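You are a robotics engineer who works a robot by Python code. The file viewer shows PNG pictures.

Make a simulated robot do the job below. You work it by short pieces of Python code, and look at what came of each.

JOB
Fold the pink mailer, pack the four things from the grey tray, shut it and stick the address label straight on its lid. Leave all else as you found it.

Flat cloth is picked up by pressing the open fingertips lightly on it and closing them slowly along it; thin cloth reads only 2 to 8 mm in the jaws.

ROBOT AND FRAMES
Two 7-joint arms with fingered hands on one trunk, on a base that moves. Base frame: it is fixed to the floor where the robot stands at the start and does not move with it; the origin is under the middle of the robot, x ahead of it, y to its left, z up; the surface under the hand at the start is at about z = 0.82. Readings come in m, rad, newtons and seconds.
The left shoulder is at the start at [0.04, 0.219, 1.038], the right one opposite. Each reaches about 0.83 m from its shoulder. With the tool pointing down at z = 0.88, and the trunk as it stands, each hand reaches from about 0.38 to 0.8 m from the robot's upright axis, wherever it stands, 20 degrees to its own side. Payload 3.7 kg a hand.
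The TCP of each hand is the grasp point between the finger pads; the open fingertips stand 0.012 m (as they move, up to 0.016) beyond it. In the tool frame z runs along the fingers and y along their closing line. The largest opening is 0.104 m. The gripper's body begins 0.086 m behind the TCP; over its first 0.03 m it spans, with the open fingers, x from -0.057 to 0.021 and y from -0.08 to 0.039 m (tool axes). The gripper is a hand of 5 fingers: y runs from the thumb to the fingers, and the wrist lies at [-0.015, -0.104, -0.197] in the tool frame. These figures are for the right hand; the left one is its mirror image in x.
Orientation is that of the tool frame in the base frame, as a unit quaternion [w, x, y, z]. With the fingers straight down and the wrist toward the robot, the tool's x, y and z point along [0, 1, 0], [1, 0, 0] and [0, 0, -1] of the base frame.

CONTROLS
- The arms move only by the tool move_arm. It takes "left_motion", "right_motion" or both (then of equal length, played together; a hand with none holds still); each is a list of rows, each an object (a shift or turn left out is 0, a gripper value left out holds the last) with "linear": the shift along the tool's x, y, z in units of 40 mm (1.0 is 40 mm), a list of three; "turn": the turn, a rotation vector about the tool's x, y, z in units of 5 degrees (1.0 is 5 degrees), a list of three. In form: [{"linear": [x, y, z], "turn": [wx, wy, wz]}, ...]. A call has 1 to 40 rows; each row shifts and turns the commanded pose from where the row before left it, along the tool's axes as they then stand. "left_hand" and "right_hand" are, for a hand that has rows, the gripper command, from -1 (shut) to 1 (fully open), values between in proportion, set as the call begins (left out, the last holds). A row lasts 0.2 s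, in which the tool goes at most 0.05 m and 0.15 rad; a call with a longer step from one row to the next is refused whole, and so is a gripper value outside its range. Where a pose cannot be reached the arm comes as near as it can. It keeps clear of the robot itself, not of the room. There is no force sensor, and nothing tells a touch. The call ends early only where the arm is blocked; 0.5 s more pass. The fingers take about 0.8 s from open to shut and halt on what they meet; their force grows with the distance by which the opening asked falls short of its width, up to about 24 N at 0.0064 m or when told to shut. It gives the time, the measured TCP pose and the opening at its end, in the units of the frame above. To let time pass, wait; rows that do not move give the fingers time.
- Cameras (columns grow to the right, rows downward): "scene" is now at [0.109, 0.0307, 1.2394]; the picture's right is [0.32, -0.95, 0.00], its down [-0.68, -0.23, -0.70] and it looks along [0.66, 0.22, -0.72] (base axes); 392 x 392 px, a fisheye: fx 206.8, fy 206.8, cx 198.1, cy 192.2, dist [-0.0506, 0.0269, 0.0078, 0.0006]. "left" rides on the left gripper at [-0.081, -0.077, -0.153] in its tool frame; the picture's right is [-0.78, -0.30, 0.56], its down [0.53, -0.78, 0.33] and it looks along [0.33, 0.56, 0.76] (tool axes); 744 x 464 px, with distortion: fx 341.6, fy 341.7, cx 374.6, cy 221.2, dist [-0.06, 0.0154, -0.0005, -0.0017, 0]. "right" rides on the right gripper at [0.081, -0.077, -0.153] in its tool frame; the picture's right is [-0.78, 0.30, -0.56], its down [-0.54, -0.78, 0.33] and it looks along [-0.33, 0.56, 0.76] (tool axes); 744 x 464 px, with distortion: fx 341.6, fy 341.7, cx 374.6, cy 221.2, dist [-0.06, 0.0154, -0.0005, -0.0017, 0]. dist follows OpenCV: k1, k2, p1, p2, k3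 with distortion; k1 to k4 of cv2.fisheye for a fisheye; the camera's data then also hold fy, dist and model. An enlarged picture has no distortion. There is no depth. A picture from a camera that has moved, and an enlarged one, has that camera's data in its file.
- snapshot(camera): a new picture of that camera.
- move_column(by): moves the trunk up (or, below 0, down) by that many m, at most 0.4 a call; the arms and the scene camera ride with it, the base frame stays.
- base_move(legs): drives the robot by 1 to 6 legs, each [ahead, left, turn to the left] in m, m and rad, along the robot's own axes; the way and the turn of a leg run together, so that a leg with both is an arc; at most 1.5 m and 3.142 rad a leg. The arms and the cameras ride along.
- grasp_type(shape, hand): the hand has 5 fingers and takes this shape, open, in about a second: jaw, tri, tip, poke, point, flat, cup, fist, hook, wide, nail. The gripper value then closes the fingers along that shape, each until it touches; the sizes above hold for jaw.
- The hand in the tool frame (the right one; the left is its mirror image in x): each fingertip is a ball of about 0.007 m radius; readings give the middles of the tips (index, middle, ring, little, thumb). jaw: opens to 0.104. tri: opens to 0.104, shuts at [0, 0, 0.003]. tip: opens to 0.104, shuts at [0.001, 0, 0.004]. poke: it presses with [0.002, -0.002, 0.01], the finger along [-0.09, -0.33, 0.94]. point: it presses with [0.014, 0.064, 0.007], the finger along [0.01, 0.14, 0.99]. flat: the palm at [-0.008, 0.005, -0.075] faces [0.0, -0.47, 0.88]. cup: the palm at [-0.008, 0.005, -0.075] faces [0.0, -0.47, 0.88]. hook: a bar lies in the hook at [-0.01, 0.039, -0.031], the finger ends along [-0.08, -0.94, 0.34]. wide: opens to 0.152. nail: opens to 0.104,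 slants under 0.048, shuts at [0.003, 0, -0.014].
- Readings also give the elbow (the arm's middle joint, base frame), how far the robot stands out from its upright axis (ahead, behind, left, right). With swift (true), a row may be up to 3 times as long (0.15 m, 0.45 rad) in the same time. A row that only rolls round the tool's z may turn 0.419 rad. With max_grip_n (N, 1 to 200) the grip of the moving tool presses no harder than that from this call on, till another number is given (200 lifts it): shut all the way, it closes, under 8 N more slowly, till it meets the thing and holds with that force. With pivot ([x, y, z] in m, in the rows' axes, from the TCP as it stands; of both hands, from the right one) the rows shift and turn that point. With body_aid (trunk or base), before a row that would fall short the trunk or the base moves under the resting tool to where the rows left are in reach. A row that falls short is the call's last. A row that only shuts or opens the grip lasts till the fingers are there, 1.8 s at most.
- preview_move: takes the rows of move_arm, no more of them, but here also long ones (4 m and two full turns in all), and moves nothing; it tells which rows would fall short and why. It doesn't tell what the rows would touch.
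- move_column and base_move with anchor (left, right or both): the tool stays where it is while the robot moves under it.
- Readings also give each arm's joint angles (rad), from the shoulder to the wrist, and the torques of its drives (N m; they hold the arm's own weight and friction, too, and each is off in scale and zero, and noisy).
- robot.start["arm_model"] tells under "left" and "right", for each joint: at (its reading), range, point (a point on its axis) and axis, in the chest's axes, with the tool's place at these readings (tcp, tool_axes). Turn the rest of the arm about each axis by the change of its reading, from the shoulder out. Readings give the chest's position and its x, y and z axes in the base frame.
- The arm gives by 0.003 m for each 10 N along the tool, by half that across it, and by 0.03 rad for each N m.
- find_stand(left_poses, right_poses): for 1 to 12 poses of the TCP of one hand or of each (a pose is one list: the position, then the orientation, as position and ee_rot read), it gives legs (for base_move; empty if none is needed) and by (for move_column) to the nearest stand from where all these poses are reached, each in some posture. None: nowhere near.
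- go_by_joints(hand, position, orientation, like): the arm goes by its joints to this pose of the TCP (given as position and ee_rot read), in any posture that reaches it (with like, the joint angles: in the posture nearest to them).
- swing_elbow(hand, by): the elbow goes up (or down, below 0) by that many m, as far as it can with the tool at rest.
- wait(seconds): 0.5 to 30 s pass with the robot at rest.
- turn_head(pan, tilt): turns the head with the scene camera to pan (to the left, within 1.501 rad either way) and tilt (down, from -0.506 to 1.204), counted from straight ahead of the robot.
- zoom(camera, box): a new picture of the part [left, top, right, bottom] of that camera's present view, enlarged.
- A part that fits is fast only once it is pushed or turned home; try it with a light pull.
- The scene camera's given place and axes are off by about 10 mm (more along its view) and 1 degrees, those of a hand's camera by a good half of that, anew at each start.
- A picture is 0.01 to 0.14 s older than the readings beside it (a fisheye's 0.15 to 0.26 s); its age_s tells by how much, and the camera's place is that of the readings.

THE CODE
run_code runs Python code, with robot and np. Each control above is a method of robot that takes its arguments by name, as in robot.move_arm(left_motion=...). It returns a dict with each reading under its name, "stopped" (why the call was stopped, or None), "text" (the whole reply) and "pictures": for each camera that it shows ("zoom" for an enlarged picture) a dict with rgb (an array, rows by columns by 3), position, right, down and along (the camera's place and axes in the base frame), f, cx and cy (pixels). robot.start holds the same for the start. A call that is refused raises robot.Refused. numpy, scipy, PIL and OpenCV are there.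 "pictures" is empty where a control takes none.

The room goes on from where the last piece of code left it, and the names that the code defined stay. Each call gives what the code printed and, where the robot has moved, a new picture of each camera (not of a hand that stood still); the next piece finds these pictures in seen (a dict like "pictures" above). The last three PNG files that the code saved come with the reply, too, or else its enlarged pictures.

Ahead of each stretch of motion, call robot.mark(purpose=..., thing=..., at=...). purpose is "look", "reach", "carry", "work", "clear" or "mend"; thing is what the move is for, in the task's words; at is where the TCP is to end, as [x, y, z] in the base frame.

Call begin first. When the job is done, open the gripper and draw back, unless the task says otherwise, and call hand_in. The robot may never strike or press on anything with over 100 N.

Request:
begin()

```text
The code runs in /workdir/runs/start0.
time_s: 0.0
left_position: [0.4466, 0.3266, 1.0832]
left_ee_rot: [0.001, 0.707, 0.707, -0.001]
left_grip_width: 0.1035
left_shape: jaw
left_fingertips: [[-0.0068, 0.058, 0.0022], [0.0111, 0.0593, 0.0043], [0.0281, 0.0608, 0.0003], [0.0423, 0.058, -0.0191], [0.0002, -0.0588, 0.002]]
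left_joint angles: [1.531, 0.974, -0.592, 1.826, 1.283, -2.012, 0.602]
left_joint torques: [10.25, 1.2, 4.61, -0.07, -0.47, 0.58, -0.12]
left_elbow: [0.2267, 0.4743, 1.0498]
right_position: [0.5906, -0.0165, 1.0839]
right_ee_rot: [-0.001, 0.708, 0.707, -0.001]
right_grip_width: 0.1037
right_shape: jaw
right_fingertips: [[0.0061, 0.0582, 0.003], [-0.0102, 0.0589, 0.0038], [-0.0288, 0.0588, 0.0004], [-0.0425, 0.0565, -0.0188], [-0.0001, -0.0587, 0.0018]]
right_joint angles: [1.993, 0.173, -1.419, 1.114, -1.817, 1.573, -2.218]
right_joint torques: [16.42, 1.01, 6.28, -0.59, -0.4, -0.24, 0.13]
right_elbow: [0.3278, -0.2522, 1.1719]
trunk travel left (down, up): [-0.275, 0.196]
robot x, y, heading: [-0.0028, 0.0022, -0.001]
stands out: [0.666, 0.409, 0.555, 0.324]
chest position: [0.0024, 0.0026, 1.0376]
chest axes: [[1.0, 0.0, -0.0019], [0.0, 1.0, -0.0015], [0.0019, 0.0015, 1.0]]
head pan, tilt: [0.321, 0.798]
at 0 s; pictures: scene, right, left
```

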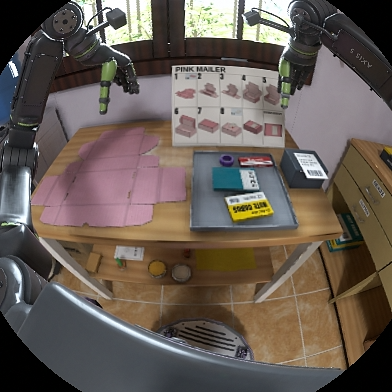

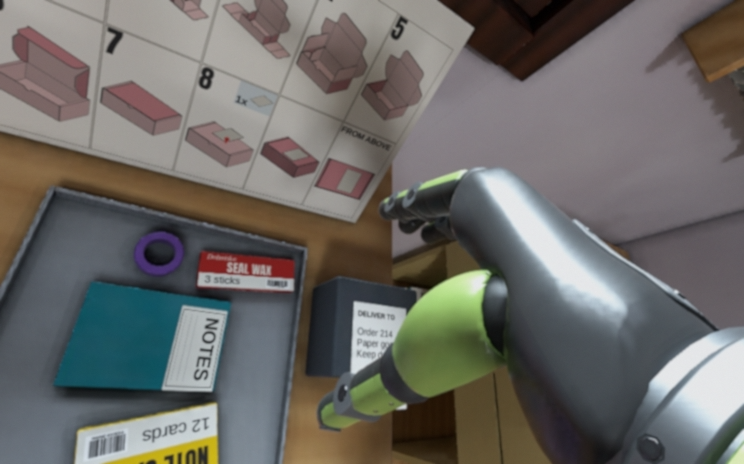

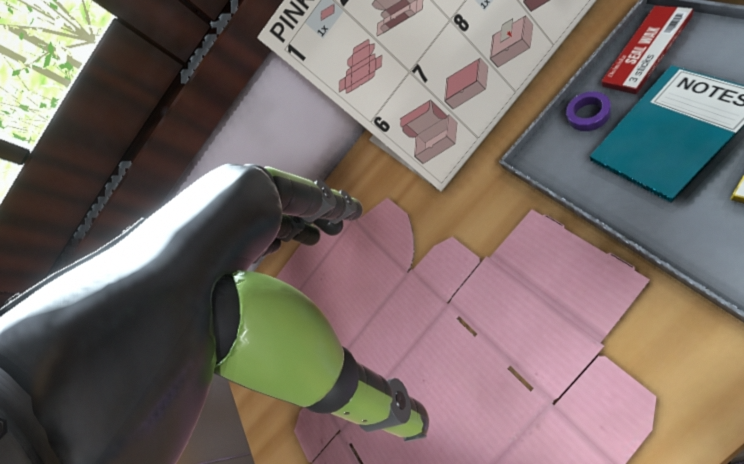

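```python
import json
from PIL import Image
print({k:(v if k not in ('pictures','text') else None) for k,v in robot.start.items()})
for k,p in robot.start['pictures'].items():
    print(k,{a:(b if a!='rgb' else b.shape) for a,b in p.items()})
r=robot.zoom(camera='scene',box=[165,55,295,155])
print({a:(b if a!='rgb' else b.shape) for a,b in r['pictures']['zoom'].items()})
Image.fromarray(r['pictures']['zoom']['rgb']).save('a.png')
r=robot.zoom(camera='scene',box=[25,100,200,260])
Image.fromarray(r['pictures']['zoom']['rgb']).save('b.png')
r=robot.zoom(camera='scene',box=[180,125,340,255])
Image.fromarray(r['pictures']['zoom']['rgb']).save('c.png')
```

```text
{'stopped': None, 'text': None, 'time_s': 0.0, 'left_position': [0.4466, 0.3266, 1.0832], 'left_ee_rot': [0.001, 0.707, 0.707, -0.001], 'left_grip_width': 0.1035, 'left_shape': 'jaw', 'left_fingertips': [[-0.0068, 0.058, 0.0022], [0.0111, 0.0593, 0.0043], [0.0281, 0.0608, 0.0003], [0.0423, 0.058, -0.0191], [0.0002, -0.0588, 0.002]], 'left_joint angles': [1.531, 0.974, -0.592, 1.826, 1.283, -2.012, 0.602], 'left_joint torques': [10.25, 1.2, 4.61, -0.07, -0.47, 0.58, -0.12], 'left_elbow': [0.2267, 0.4743, 1.0498], 'right_position': [0.5906, -0.0165, 1.0839], 'right_ee_rot': [-0.001, 0.708, 0.707, -0.001], 'right_grip_width': 0.1037, 'right_shape': 'jaw', 'right_fingertips': [[0.0061, 0.0582, 0.003], [-0.0102, 0.0589, 0.0038], [-0.0288, 0.0588, 0.0004], [-0.0425, 0.0565, -0.0188], [-0.0001, -0.0587, 0.0018]], 'right_joint angles': [1.993, 0.173, -1.419, 1.114, -1.817, 1.573, -2.218], 'right_joint torques': [16.42, 1.01, 6.28, -0.59, -0.4, -0.24, 0.13], 'right_elbow': [0.3278, -0.2522, 1.1719], 'trunk travel left (down, up)': [-0.275, 0.196], 'robot x, y, heading': [-0.0028, 0.0022, -0.001], 'stands out': [0.666, 0.409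, 0.555, 0.324], 'chest position': [0.0024, 0.0026, 1.0376], 'chest axes': [[1.0, 0.0, -0.0019], [0.0, 1.0, -0.0015], [0.0019, 0.0015, 1.0]], 'head pan, tilt': [0.321, 0.798], 'pictures': None, 'arm_model': {'left': {'at': [1.53048, 0.97459, -0.59236, 1.82649, 1.28282, -2.01254, 0.60231], 'range': [[-1.15192, 2.96706], [-0.40143, 2.56563], [-2.56563, 2.56563], [0.03491, 2.51327], [-2.86234, 2.86234], [-2.00713, 2.00713], [-3.00197, 3.00197]], 'point': [[0.038, 0.149, 0.0009], [0.038, 0.2175, 0.001], [0.0914, 0.2963, -0.0009], [0.2258, 0.4737, 0.0108], [0.2706, 0.44, 0.0885], [0.3374, 0.3377, 0.2457], [0.3707, 0.3378, 0.2018]], 'axis': [[0.0, -1.0, -0.0015], [0.0384, -0.0015, 0.9993], [-0.561, -0.8275, 0.0203], [0.6646, -0.4649, -0.5849], [-0.3356, 0.5137, -0.7896], [-0.4514, -0.8234, -0.3439], [-0.604, -0.0017, 0.797]], 'slides': [False, False, False, False, False, False, False], 'tcp': [0.4424, 0.3232, 0.0487], 'tool_axes': [[-0.0002, 1.0, 0.002], [1.0, 0.0002, 0.0027], [0.0027, 0.002, -1.0]]}, 'right': {'at': [1.99352, 0.17331, -1.4186, 1.11317, -1.81776, 1.57184, -2.21849], 'range': [[-1.15192, 2.96706], [-0.40143, 2.56563], [-2.56563, 2.56563], [0.03491, 2.51327], [-2.86234, 2.86234], [-2.00713, 2.00713], [-3.00197, 3.00197]], 'point': [[0.038, -0.1522, 0.0004], [0.038, -0.2207, 0.0003], [0.1234, -0.2372, 0.0389], [0.3246, -0.2562, 0.1331], [0.3848, -0.1932, 0.173], [0.4804, -0.0346, 0.2461], [0.5136, -0.0345, 0.2023]], 'axis': [[0.0, -1.0, -0.0015], [0.4119, 0.0014, -0.9112], [0.8976, -0.1731, 0.4055], [-0.431, -0.1507, 0.8897], [0.4799, 0.7967, 0.3674], [-0.6356, 0.6044, -0.4803], [0.6042, 0.0022, -0.7968]], 'slides': [False, False, False, False, False, False, False], 'tcp': [0.5854, -0.0191, 0.0493], 'tool_axes': [[-0.0003, 1.0, 0.0025], [1.0, 0.0003, 0.003], [0.003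, 0.0025, -1.0]]}}}
scene {'position': array([0.109 , 0.0307, 1.2394]), 'right': array([ 3.156e-01, -9.489e-01,  8.000e-04]), 'down': array([-0.6804, -0.2269, -0.6969]), 'along': array([ 0.6614,  0.2193, -0.7172]), 'f': 206.8, 'cx': 198.1, 'cy': 192.2, 'fy': 206.8, 'dist': array([-0.0506,  0.0269,  0.0078,  0.0006]), 'model': 'fisheye', 'age_s': 0.23, 'rgb': (392, 392, 3)}
right {'position': array([0.5123, 0.0664, 1.2364]), 'right': array([ 0.2949, -0.7778,  0.555 ]), 'down': array([-0.7779, -0.5327, -0.3333]), 'along': array([ 0.5549, -0.3335, -0.7621]), 'f': 341.6, 'cx': 374.6, 'cy': 221.2, 'fy': 341.7, 'dist': array([-0.06  ,  0.0154, -0.0005, -0.0017,  0.    ]), 'model': 'radial', 'age_s': 0.064, 'rgb': (464, 744, 3)}
left {'position': array([0.3709, 0.2463, 1.2359]), 'right': array([-0.2952, -0.7776, -0.5552]), 'down': array([-0.7775,  0.5332, -0.3334]), 'along': array([ 0.5552,  0.3333, -0.762 ]), 'f': 341.6, 'cx': 374.6, 'cy': 221.2, 'fy': 341.7, 'dist': array([-0.06  ,  0.0154, -0.0005, -0.0017,  0.    ]), 'model': 'radial', 'age_s': 0.068, 'rgb': (464, 744, 3)}
{'position': array([0.109 , 0.0307, 1.2394]), 'right': array([ 3.156e-01, -9.489e-01,  8.000e-04]), 'down': array([-0.6804, -0.2269, -0.6969]), 'along': array([ 0.6614,  0.2193, -0.7172]), 'f': 475.8, 'cx': 92.7, 'cy': 451.3, 'age_s': 0.23, 'rgb': (392, 392, 3)}
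at 0 s; pictures: a.png, b.png, c.png
```

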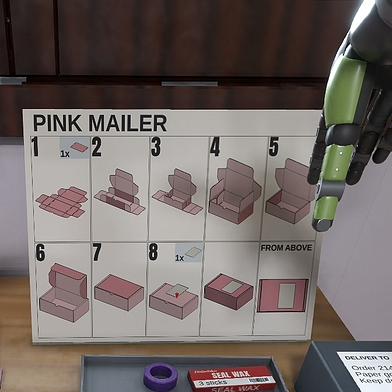

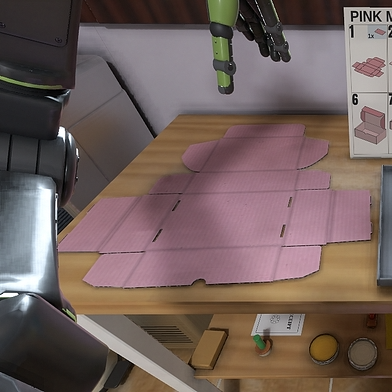

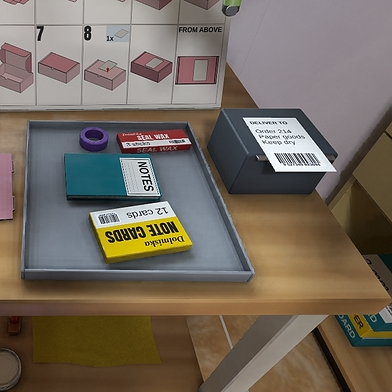

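```python
def Z(cam,box,fn,scale=2):
    r=robot.zoom(camera=cam,box=box); p=r['pictures']['zoom']
    im=Image.fromarray(p['rgb']); 
    if scale!=1: im=im.resize((int(im.width*scale),int(im.height*scale)),Image.LANCZOS)
    im.save(fn); return p
Z('scene',[170,70,225,115],'a.png');Z('scene',[215,70,280,115],'b.png');Z('right',[150,0,480,220],'c.png',1.5)
```

```text
at 0 s; pictures: a.png, b.png, c.png
```

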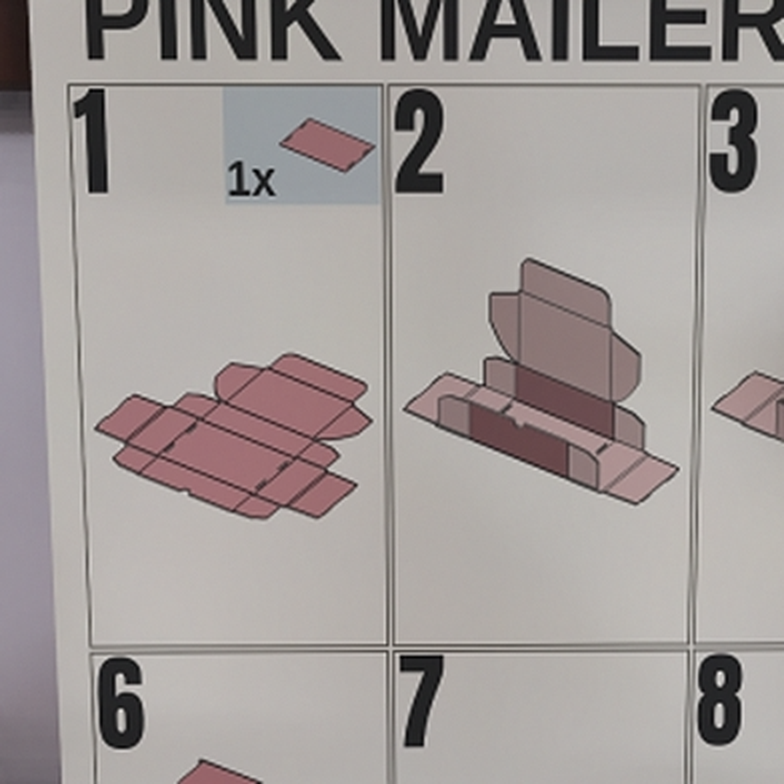

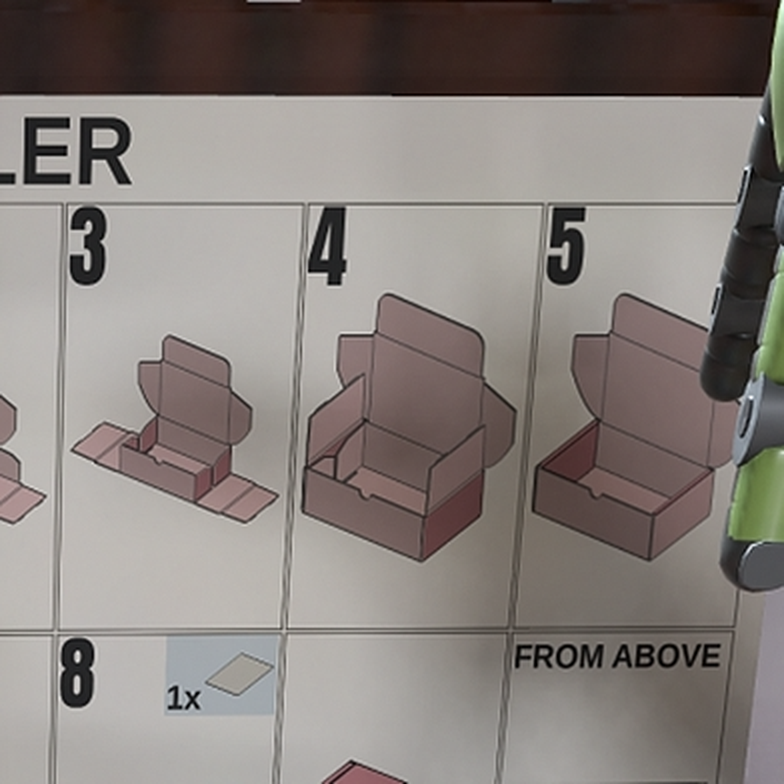

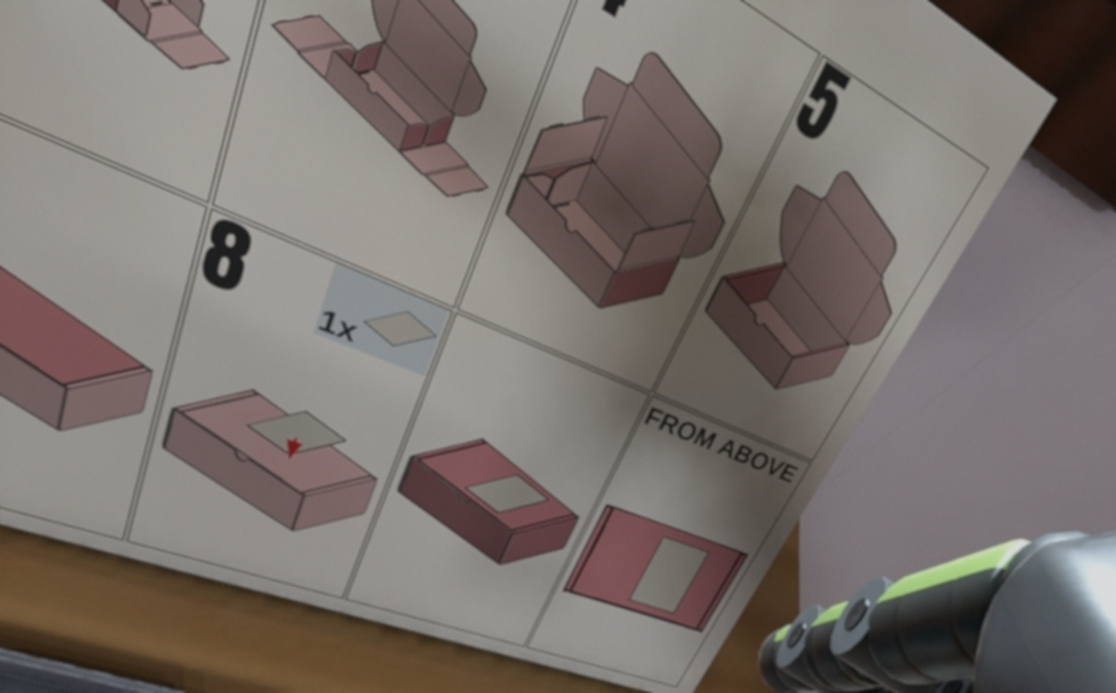

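```python
Z('left',[260,0,600,200],'a.png',1.5);Z('right',[0,0,260,180],'b.png',1.5);Z('scene',[215,105,290,150],'c.png',2)
```

```text
at 0 s; pictures: a.png, b.png, c.png
```

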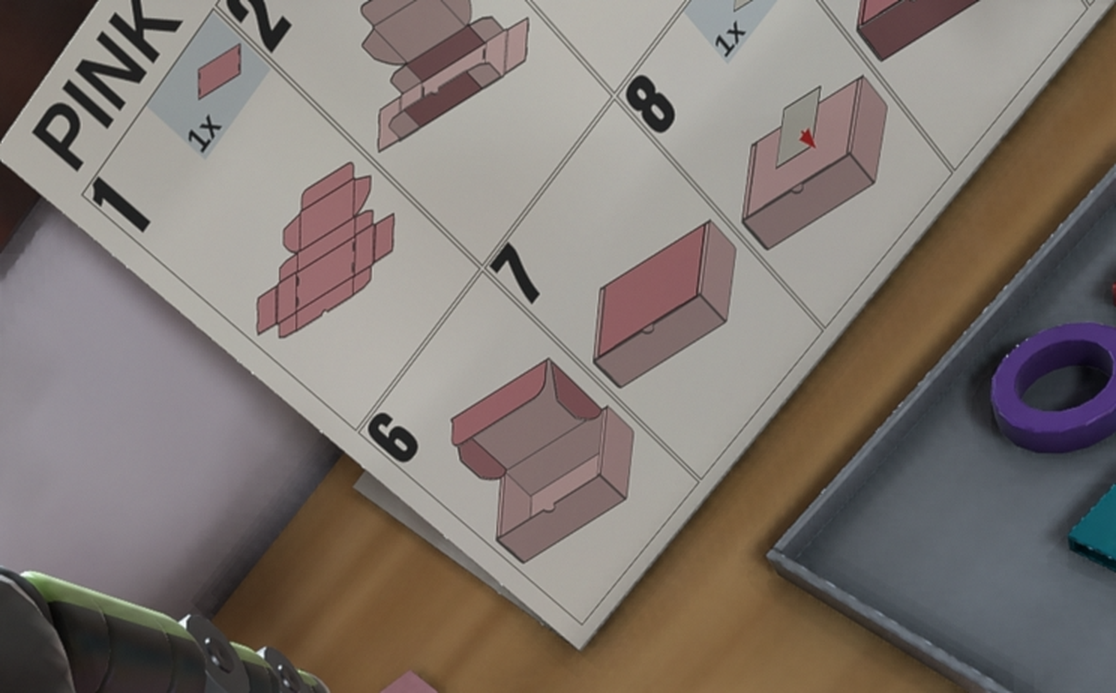

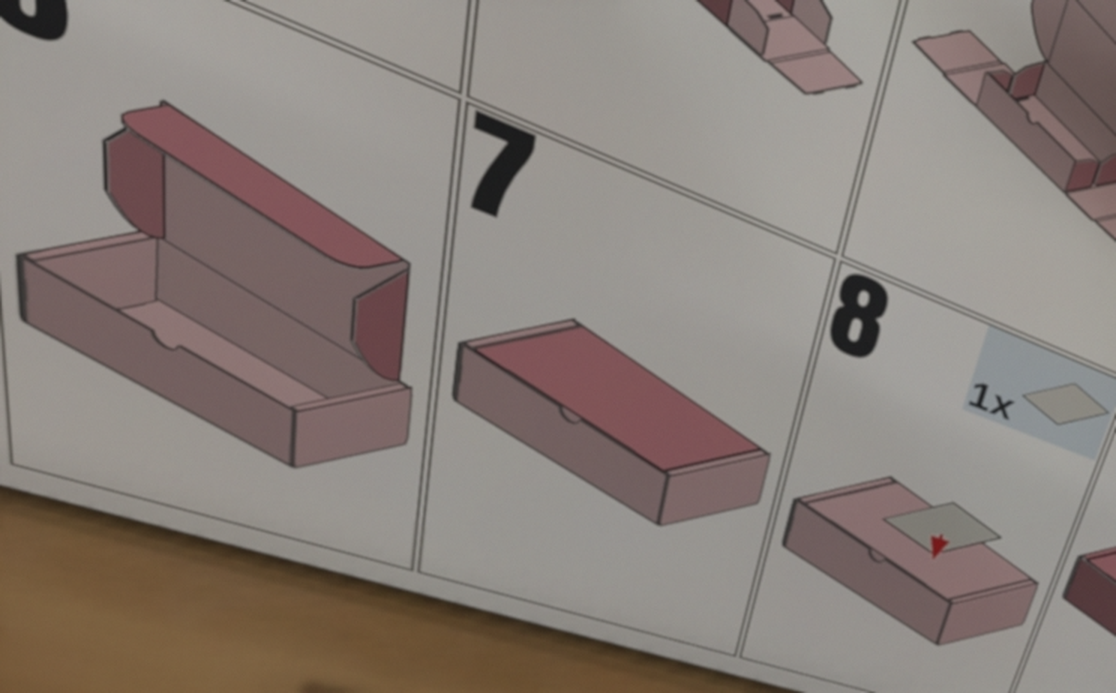

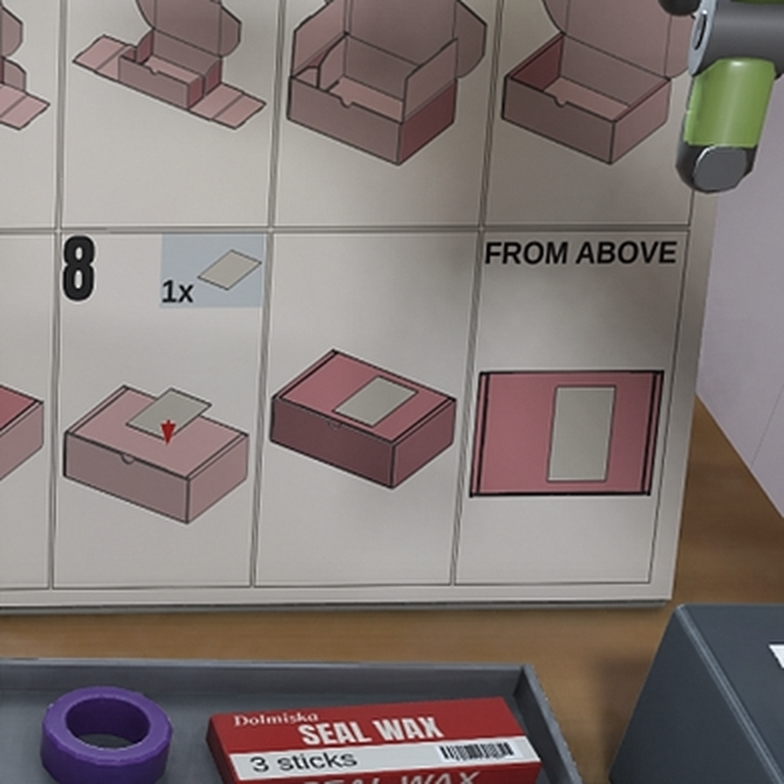

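```python
import cv2
from scipy.spatial.transform import Rotation as Rot
from PIL import ImageDraw
def proj(p,P):
    P=np.asarray(P,float); sh=P.shape[:-1]; P=P.reshape(-1,3)
    d=P-p['position']
    x=d@p['right'];y=d@p['down'];z=d@p['along']
    f=p['f'];fy=p.get('fy',f)
    m=p.get('model')
    if m=='fisheye':
        r=np.hypot(x,y);th=np.arctan2(r,z);k=p['dist']
        td=th*(1+k[0]*th**2+k[1]*th**4+k[2]*th**6+k[3]*th**8)
        s=td/np.maximum(r,1e-9);u=x*s;v=y*s
    else:
        z=np.where(z<1e-3,1e-3,z)
        u=x/z;v=y/z
        if m=='radial':
            k1,k2,p1,p2,k3=p['dist'];r2=u*u+v*v;s=1+k1*r2+k2*r2*r2+k3*r2**3
            u,v=u*s+2*p1*u*v+p2*(r2+2*u*u),v*s+p1*(r2+2*v*v)+2*p2*u*v
    return np.stack([f*u+p['cx'],fy*v+p['cy']],-1).reshape(sh+(2,))
def ray(p,uv):
    f=p['f'];fy=p.get('fy',f);m=p.get('model')
    K=np.array([[f,0,p['cx']],[0,fy,p['cy']],[0,0,1.]])
    a=np.array(uv,float).reshape(1,1,2)
    if m=='fisheye': n=cv2.fisheye.undistortPoints(a,K,np.array(p['dist']))[0,0]
    elif m=='radial': n=cv2.undistortPoints(a,K,np.array(p['dist']))[0,0]
    else: n=np.array([(uv[0]-p['cx'])/f,(uv[1]-p['cy'])/fy])
    d=n[0]*p['right']+n[1]*p['down']+p['along'];return d/np.linalg.norm(d)
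def onz(p,uv,z):
    d=ray(p,uv);return p['position']+d*(z-p['position'][2])/d[2]
def tri(obs):
    A=np.zeros((3,3));b=np.zeros(3)
    for p,uv in obs:
        d=ray(p,uv);M=np.eye(3)-np.outer(d,d);A+=M;b+=M@p['position']
    X=np.linalg.solve(A,b)
    return X,[float(np.linalg.norm(np.cross(X-p['position'],ray(p,uv)))) for p,uv in obs]
def ortho(ps,z,xr,yr,res=0.0006,grid=0.05,fn=None):
    if isinstance(ps,dict): ps=[ps]
    xs=np.arange(xr[1],xr[0],-res);ys=np.arange(yr[1],yr[0],-res)
    X,Y=np.meshgrid(xs,ys,indexing='ij');P=np.stack([X,Y,np.full_like(X,z)],-1)
    out=np.zeros(X.shape+(3,),np.uint8)
    for p in ps:
        uv=proj(p,P).astype(np.float32);h,w=p['rgb'].shape[:2]
        im=cv2.remap(p['rgb'],uv[...,0],uv[...,1],cv2.INTER_CUBIC)
        ok=(uv[...,0]>1)&(uv[...,0]<w-2)&(uv[...,1]>1)&(uv[...,1]<h-2)
        out[ok]=im[ok]
    im=Image.fromarray(out);d=ImageDraw.Draw(im)
    if grid:
        for x in np.arange(np.ceil(xr[0]/grid)*grid,xr[1],grid):
            v=(xr[1]-x)/res;d.text((0,v-10),'%.2f'%x,fill=(255,255,0))
            for y in np.arange(np.ceil(yr[0]/grid)*grid,yr[1],grid):
                u=(yr[1]-y)/res;d.line([u-4,v,u+4,v],fill=(0,255,255));d.line([u,v-4,u,v+4],fill=(0,255,255))
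        for y in np.arange(np.ceil(yr[0]/grid)*grid,yr[1],grid):
            d.text(((yr[1]-y)/res+2,0),'%.2f'%y,fill=(255,255,0))
    if fn: im.save(fn)
    return im
def tiles(cam,box,n,m,ov=6):
    out=[];w=(box[2]-box[0])/n;h=(box[3]-box[1])/m
    W,H=(392,392) if cam=='scene' else (744,464)
    for i in range(n):
        for j in range(m):
            b=[max(0,int(box[0]+i*w-ov)),max(0,int(box[1]+j*h-ov)),min(W,int(box[0]+(i+1)*w+ov)),min(H,int(box[1]+(j+1)*h+ov))]
            out.append(robot.zoom(camera=cam,box=b)['pictures']['zoom'])
    return out
S0=robot.start['pictures']
TS=tiles('scene',[25,115,345,245],5,2,8)
TL=tiles('left',[260,160,744,464],3,2)
ortho([S0['scene']]+TS,0.82,(0.25,0.85),(-0.25,0.7),0.0008,fn='a.png')
ortho([S0['left']]+TL,0.82,(0.25,0.85),(0.05,0.7),0.0007,fn='b.png')
ortho([S0['right']],0.82,(0.25,0.85),(-0.35,0.3),0.0007,fn='c.png')
```

```text
at 0 s; pictures: a.png, b.png, c.png
```

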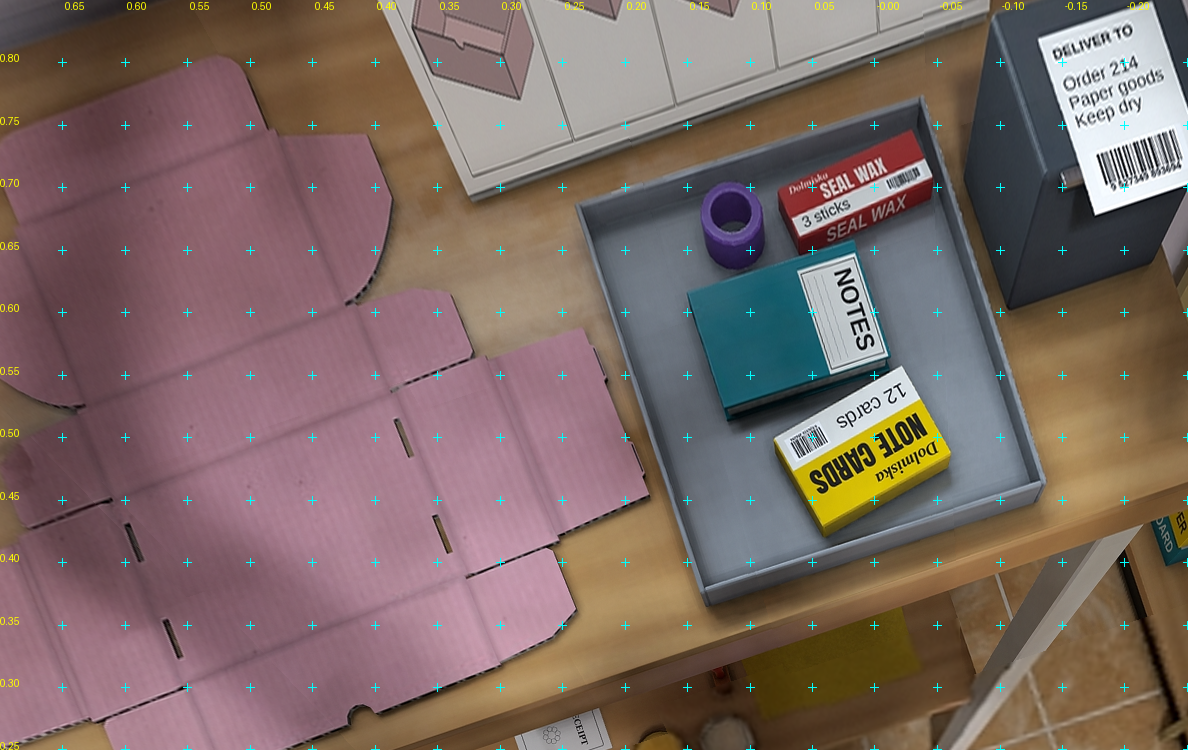

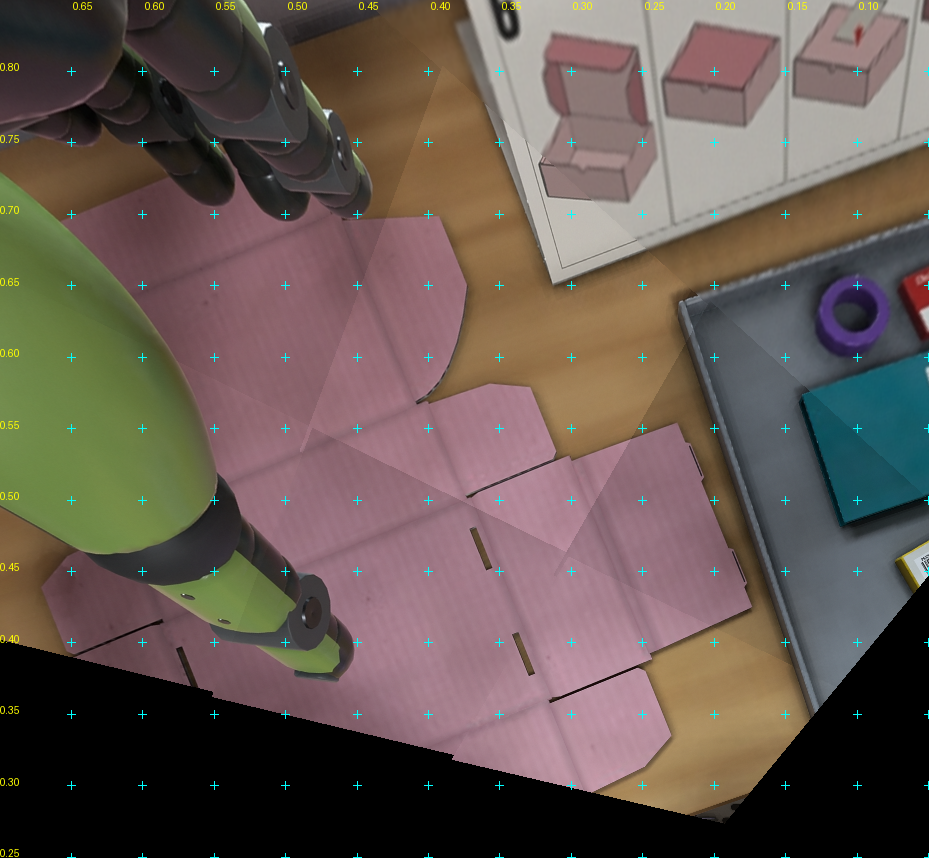

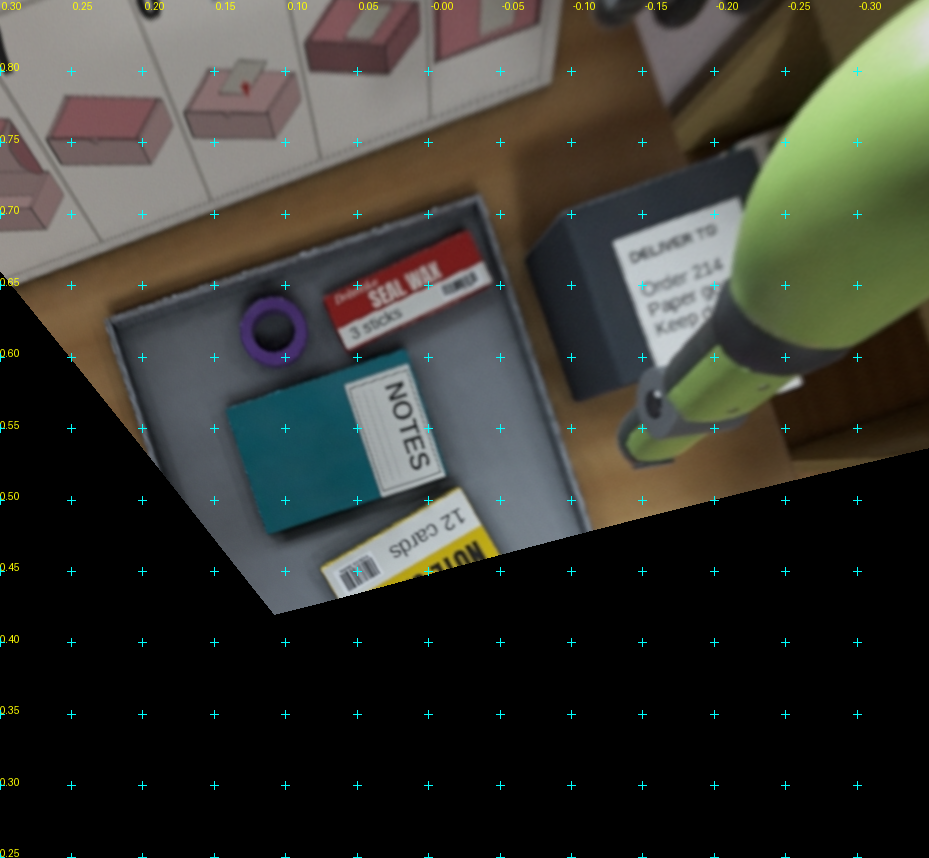

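```python
pA=Z('scene',[125,140,200,215],'a.png',2.5);pB=Z('scene',[28,160,103,235],'b.png',2.5);pC=Z('left',[420,190,700,440],'c.png',1.5)
print(pC['rgb'].shape)
```

```text
(462, 744, 3)
at 0 s; pictures: a.png, b.png, c.png
```

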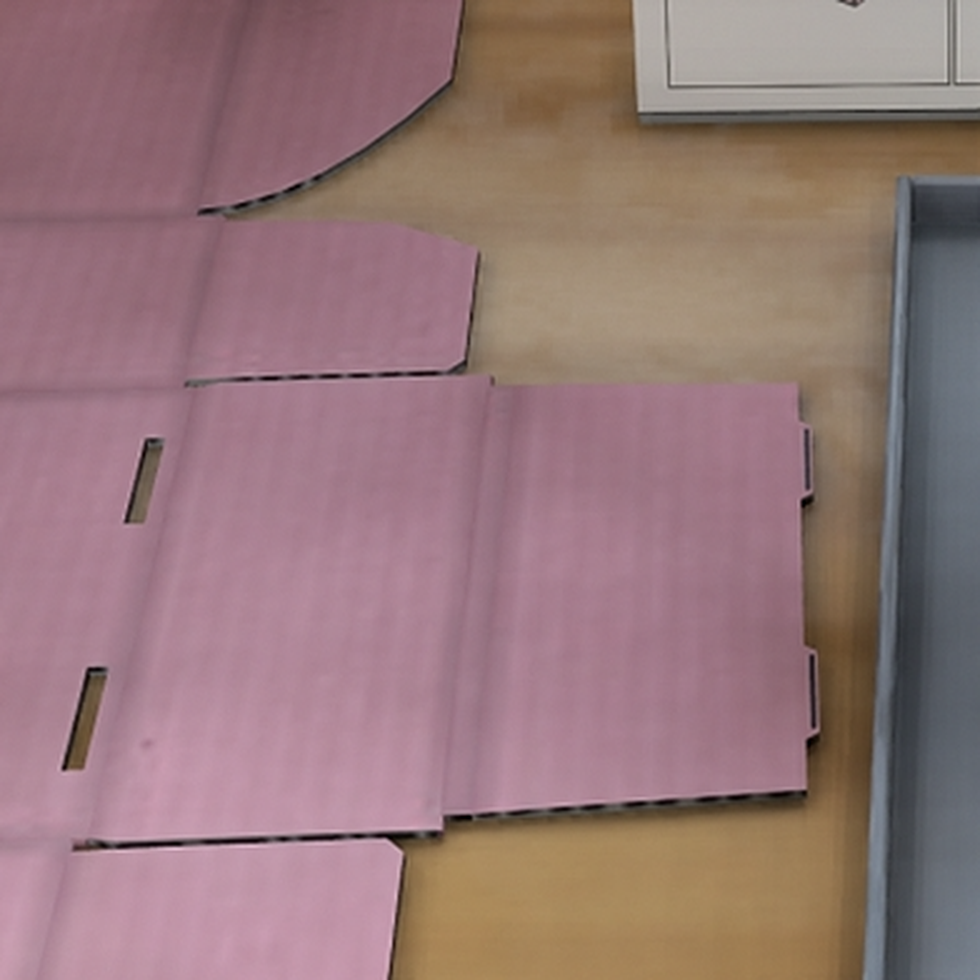

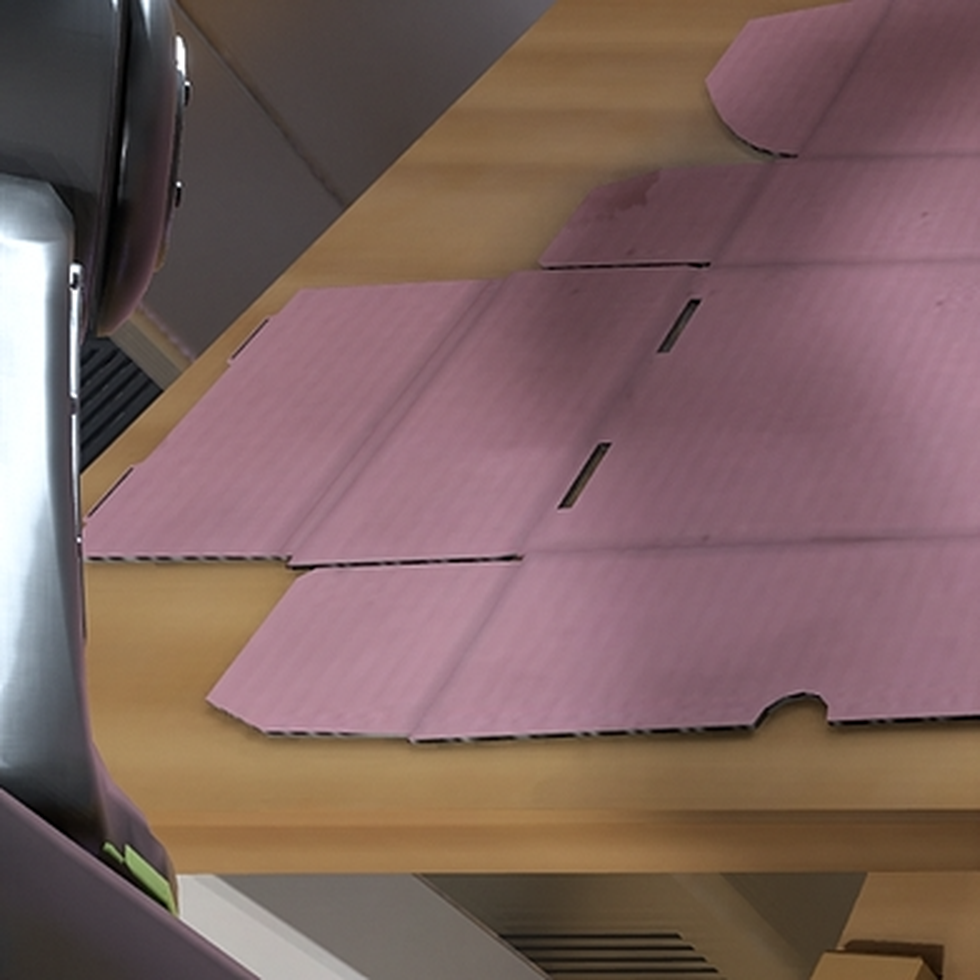

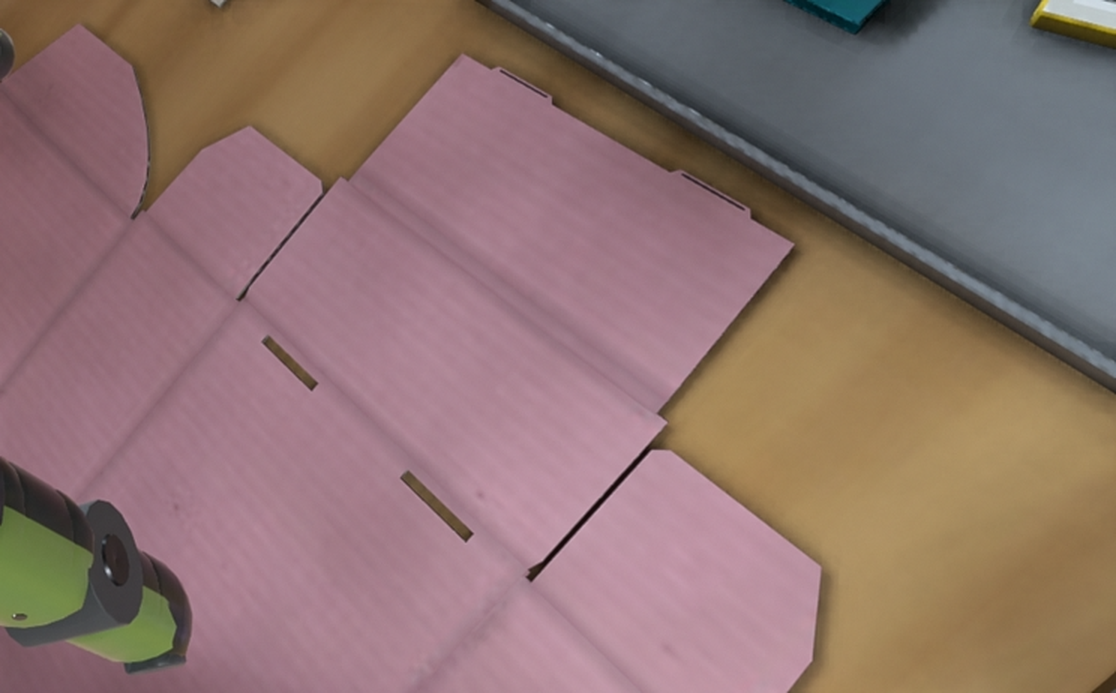

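```python
pD=Z('scene',[85,60,145,120],'a.png',2.5);pE=Z('left',[300,170,460,460],'b.png',1.5);pF=Z('scene',[260,60,310,115],'c.png',2.5)
print(proj(pD,np.array([[0.4466-0.0588,0.3266,1.0812]]))*2.5, proj(pF,np.array([[0.5906-0.0587,-0.0165,1.0821]]))*2.5,proj(pE,np.array([[0.4466-0.0588,0.3266,1.0812],[0.4466+0.058,0.3266-0.0068,1.081]]))*1.5)
```

```text
[[455.42475907 925.86013971]] [[344.54159555 920.13008406]] [[639.03173435 538.29639131]
 [505.00364586  71.51113351]]
at 0 s; pictures: a.png, b.png, c.png
```

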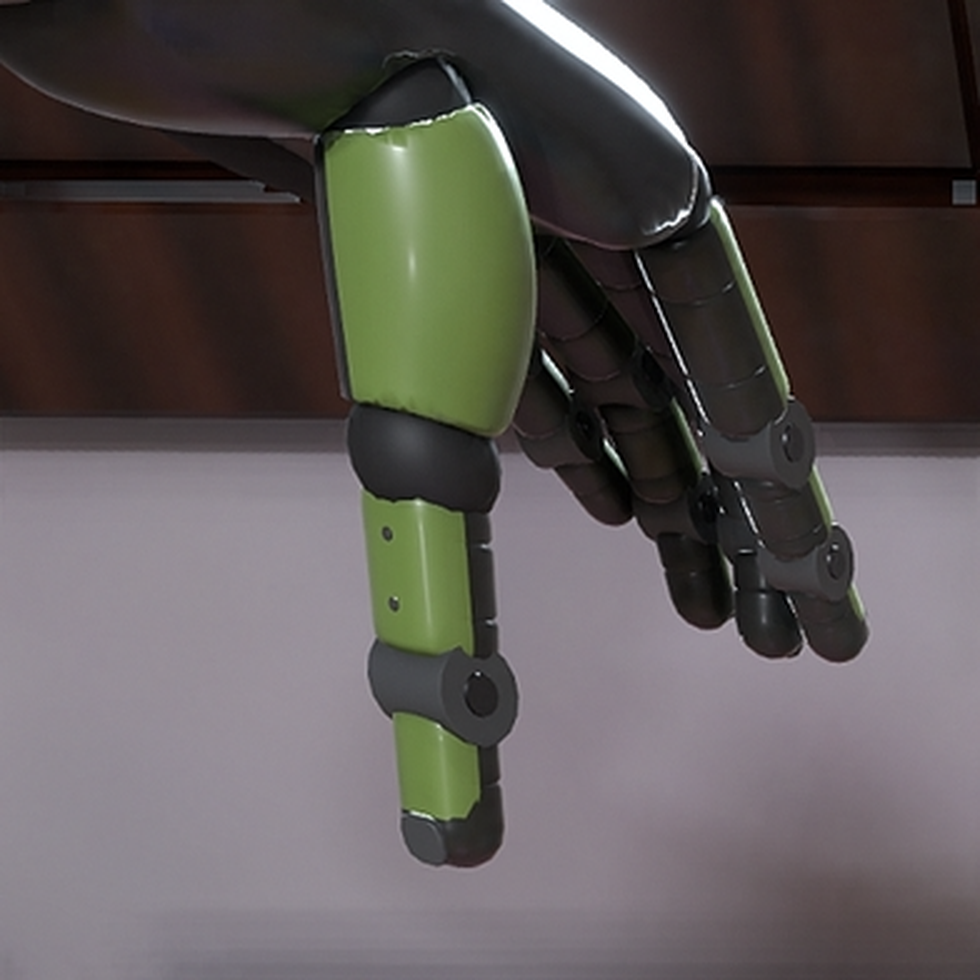

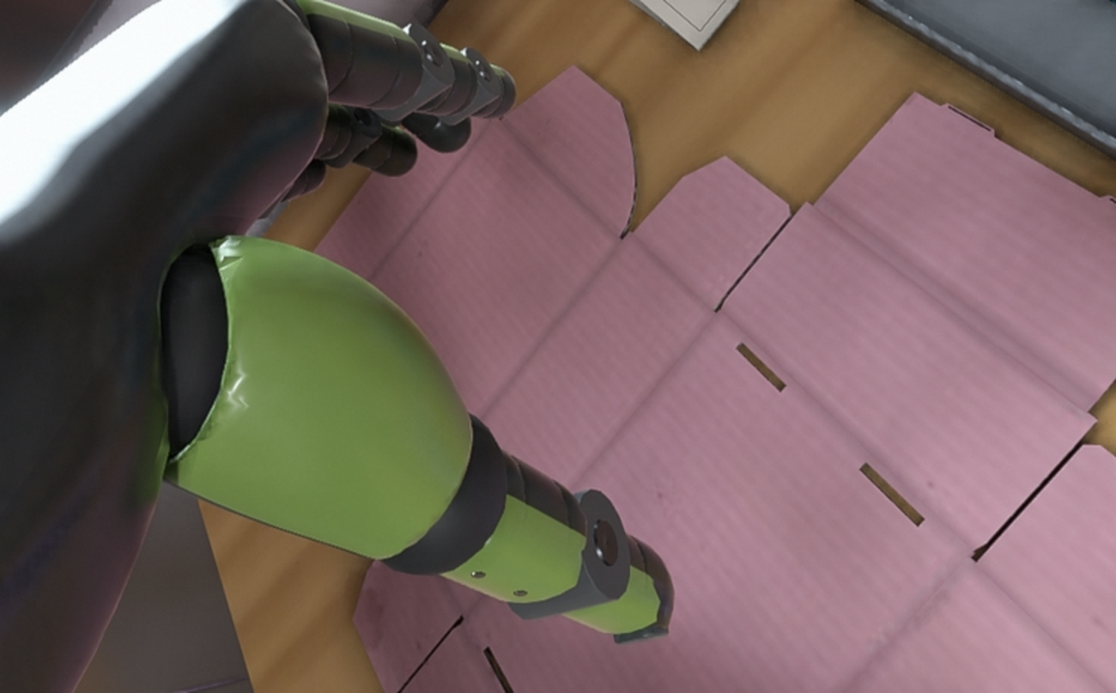

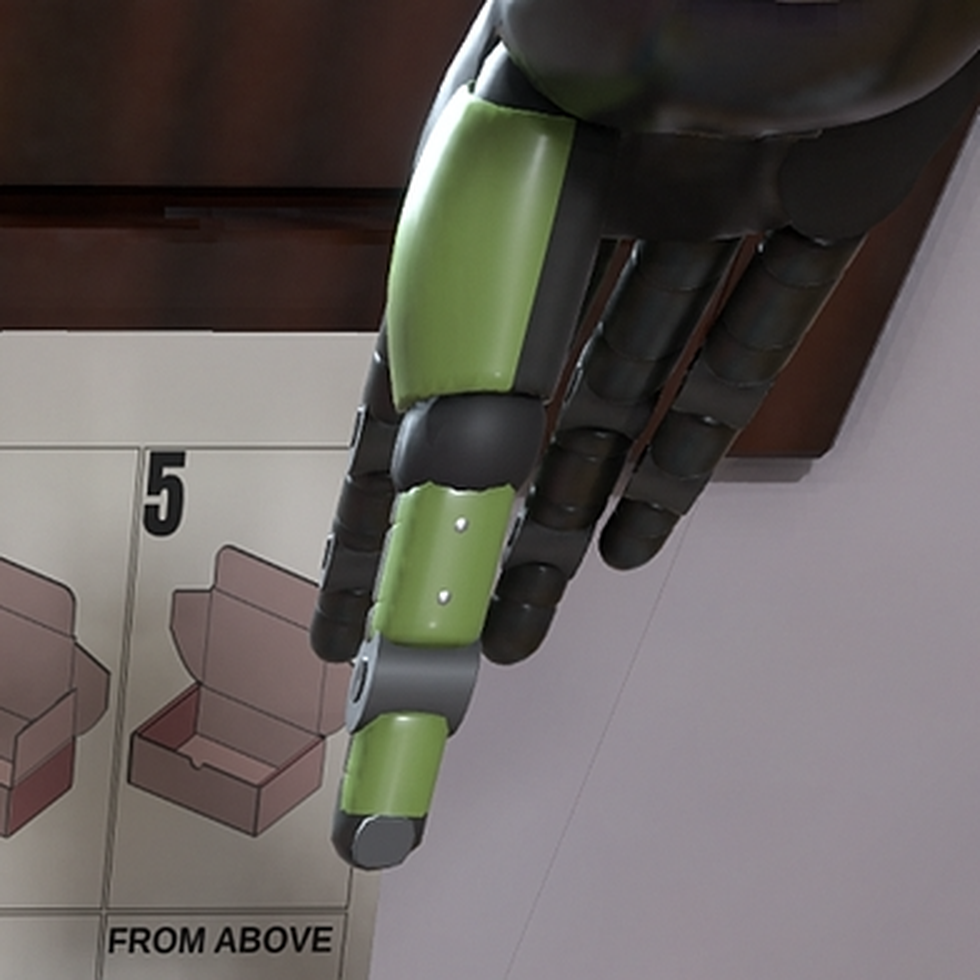

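```python
pG=Z('right',[290,170,460,460],'b.png',1.5)
def tileset(cam,box,n,m): return tiles(cam,box,n,m,8)
TS2=tileset('scene',[165,60,335,235],3,3)
TL2=tileset('left',[260,0,744,260],3,2)
TR2=tileset('right',[0,0,480,464],3,4)
ortho([S0['scene']]+TS+TS2,0.82,(0.35,0.9),(-0.25,0.4),0.0006,grid=None,fn='a.png')
ortho([S0['right']]+TR2,0.82,(0.35,0.9),(-0.25,0.4),0.0006,grid=None,fn='c.png')
```

```text
at 0 s; pictures: b.png, a.png, c.png
```

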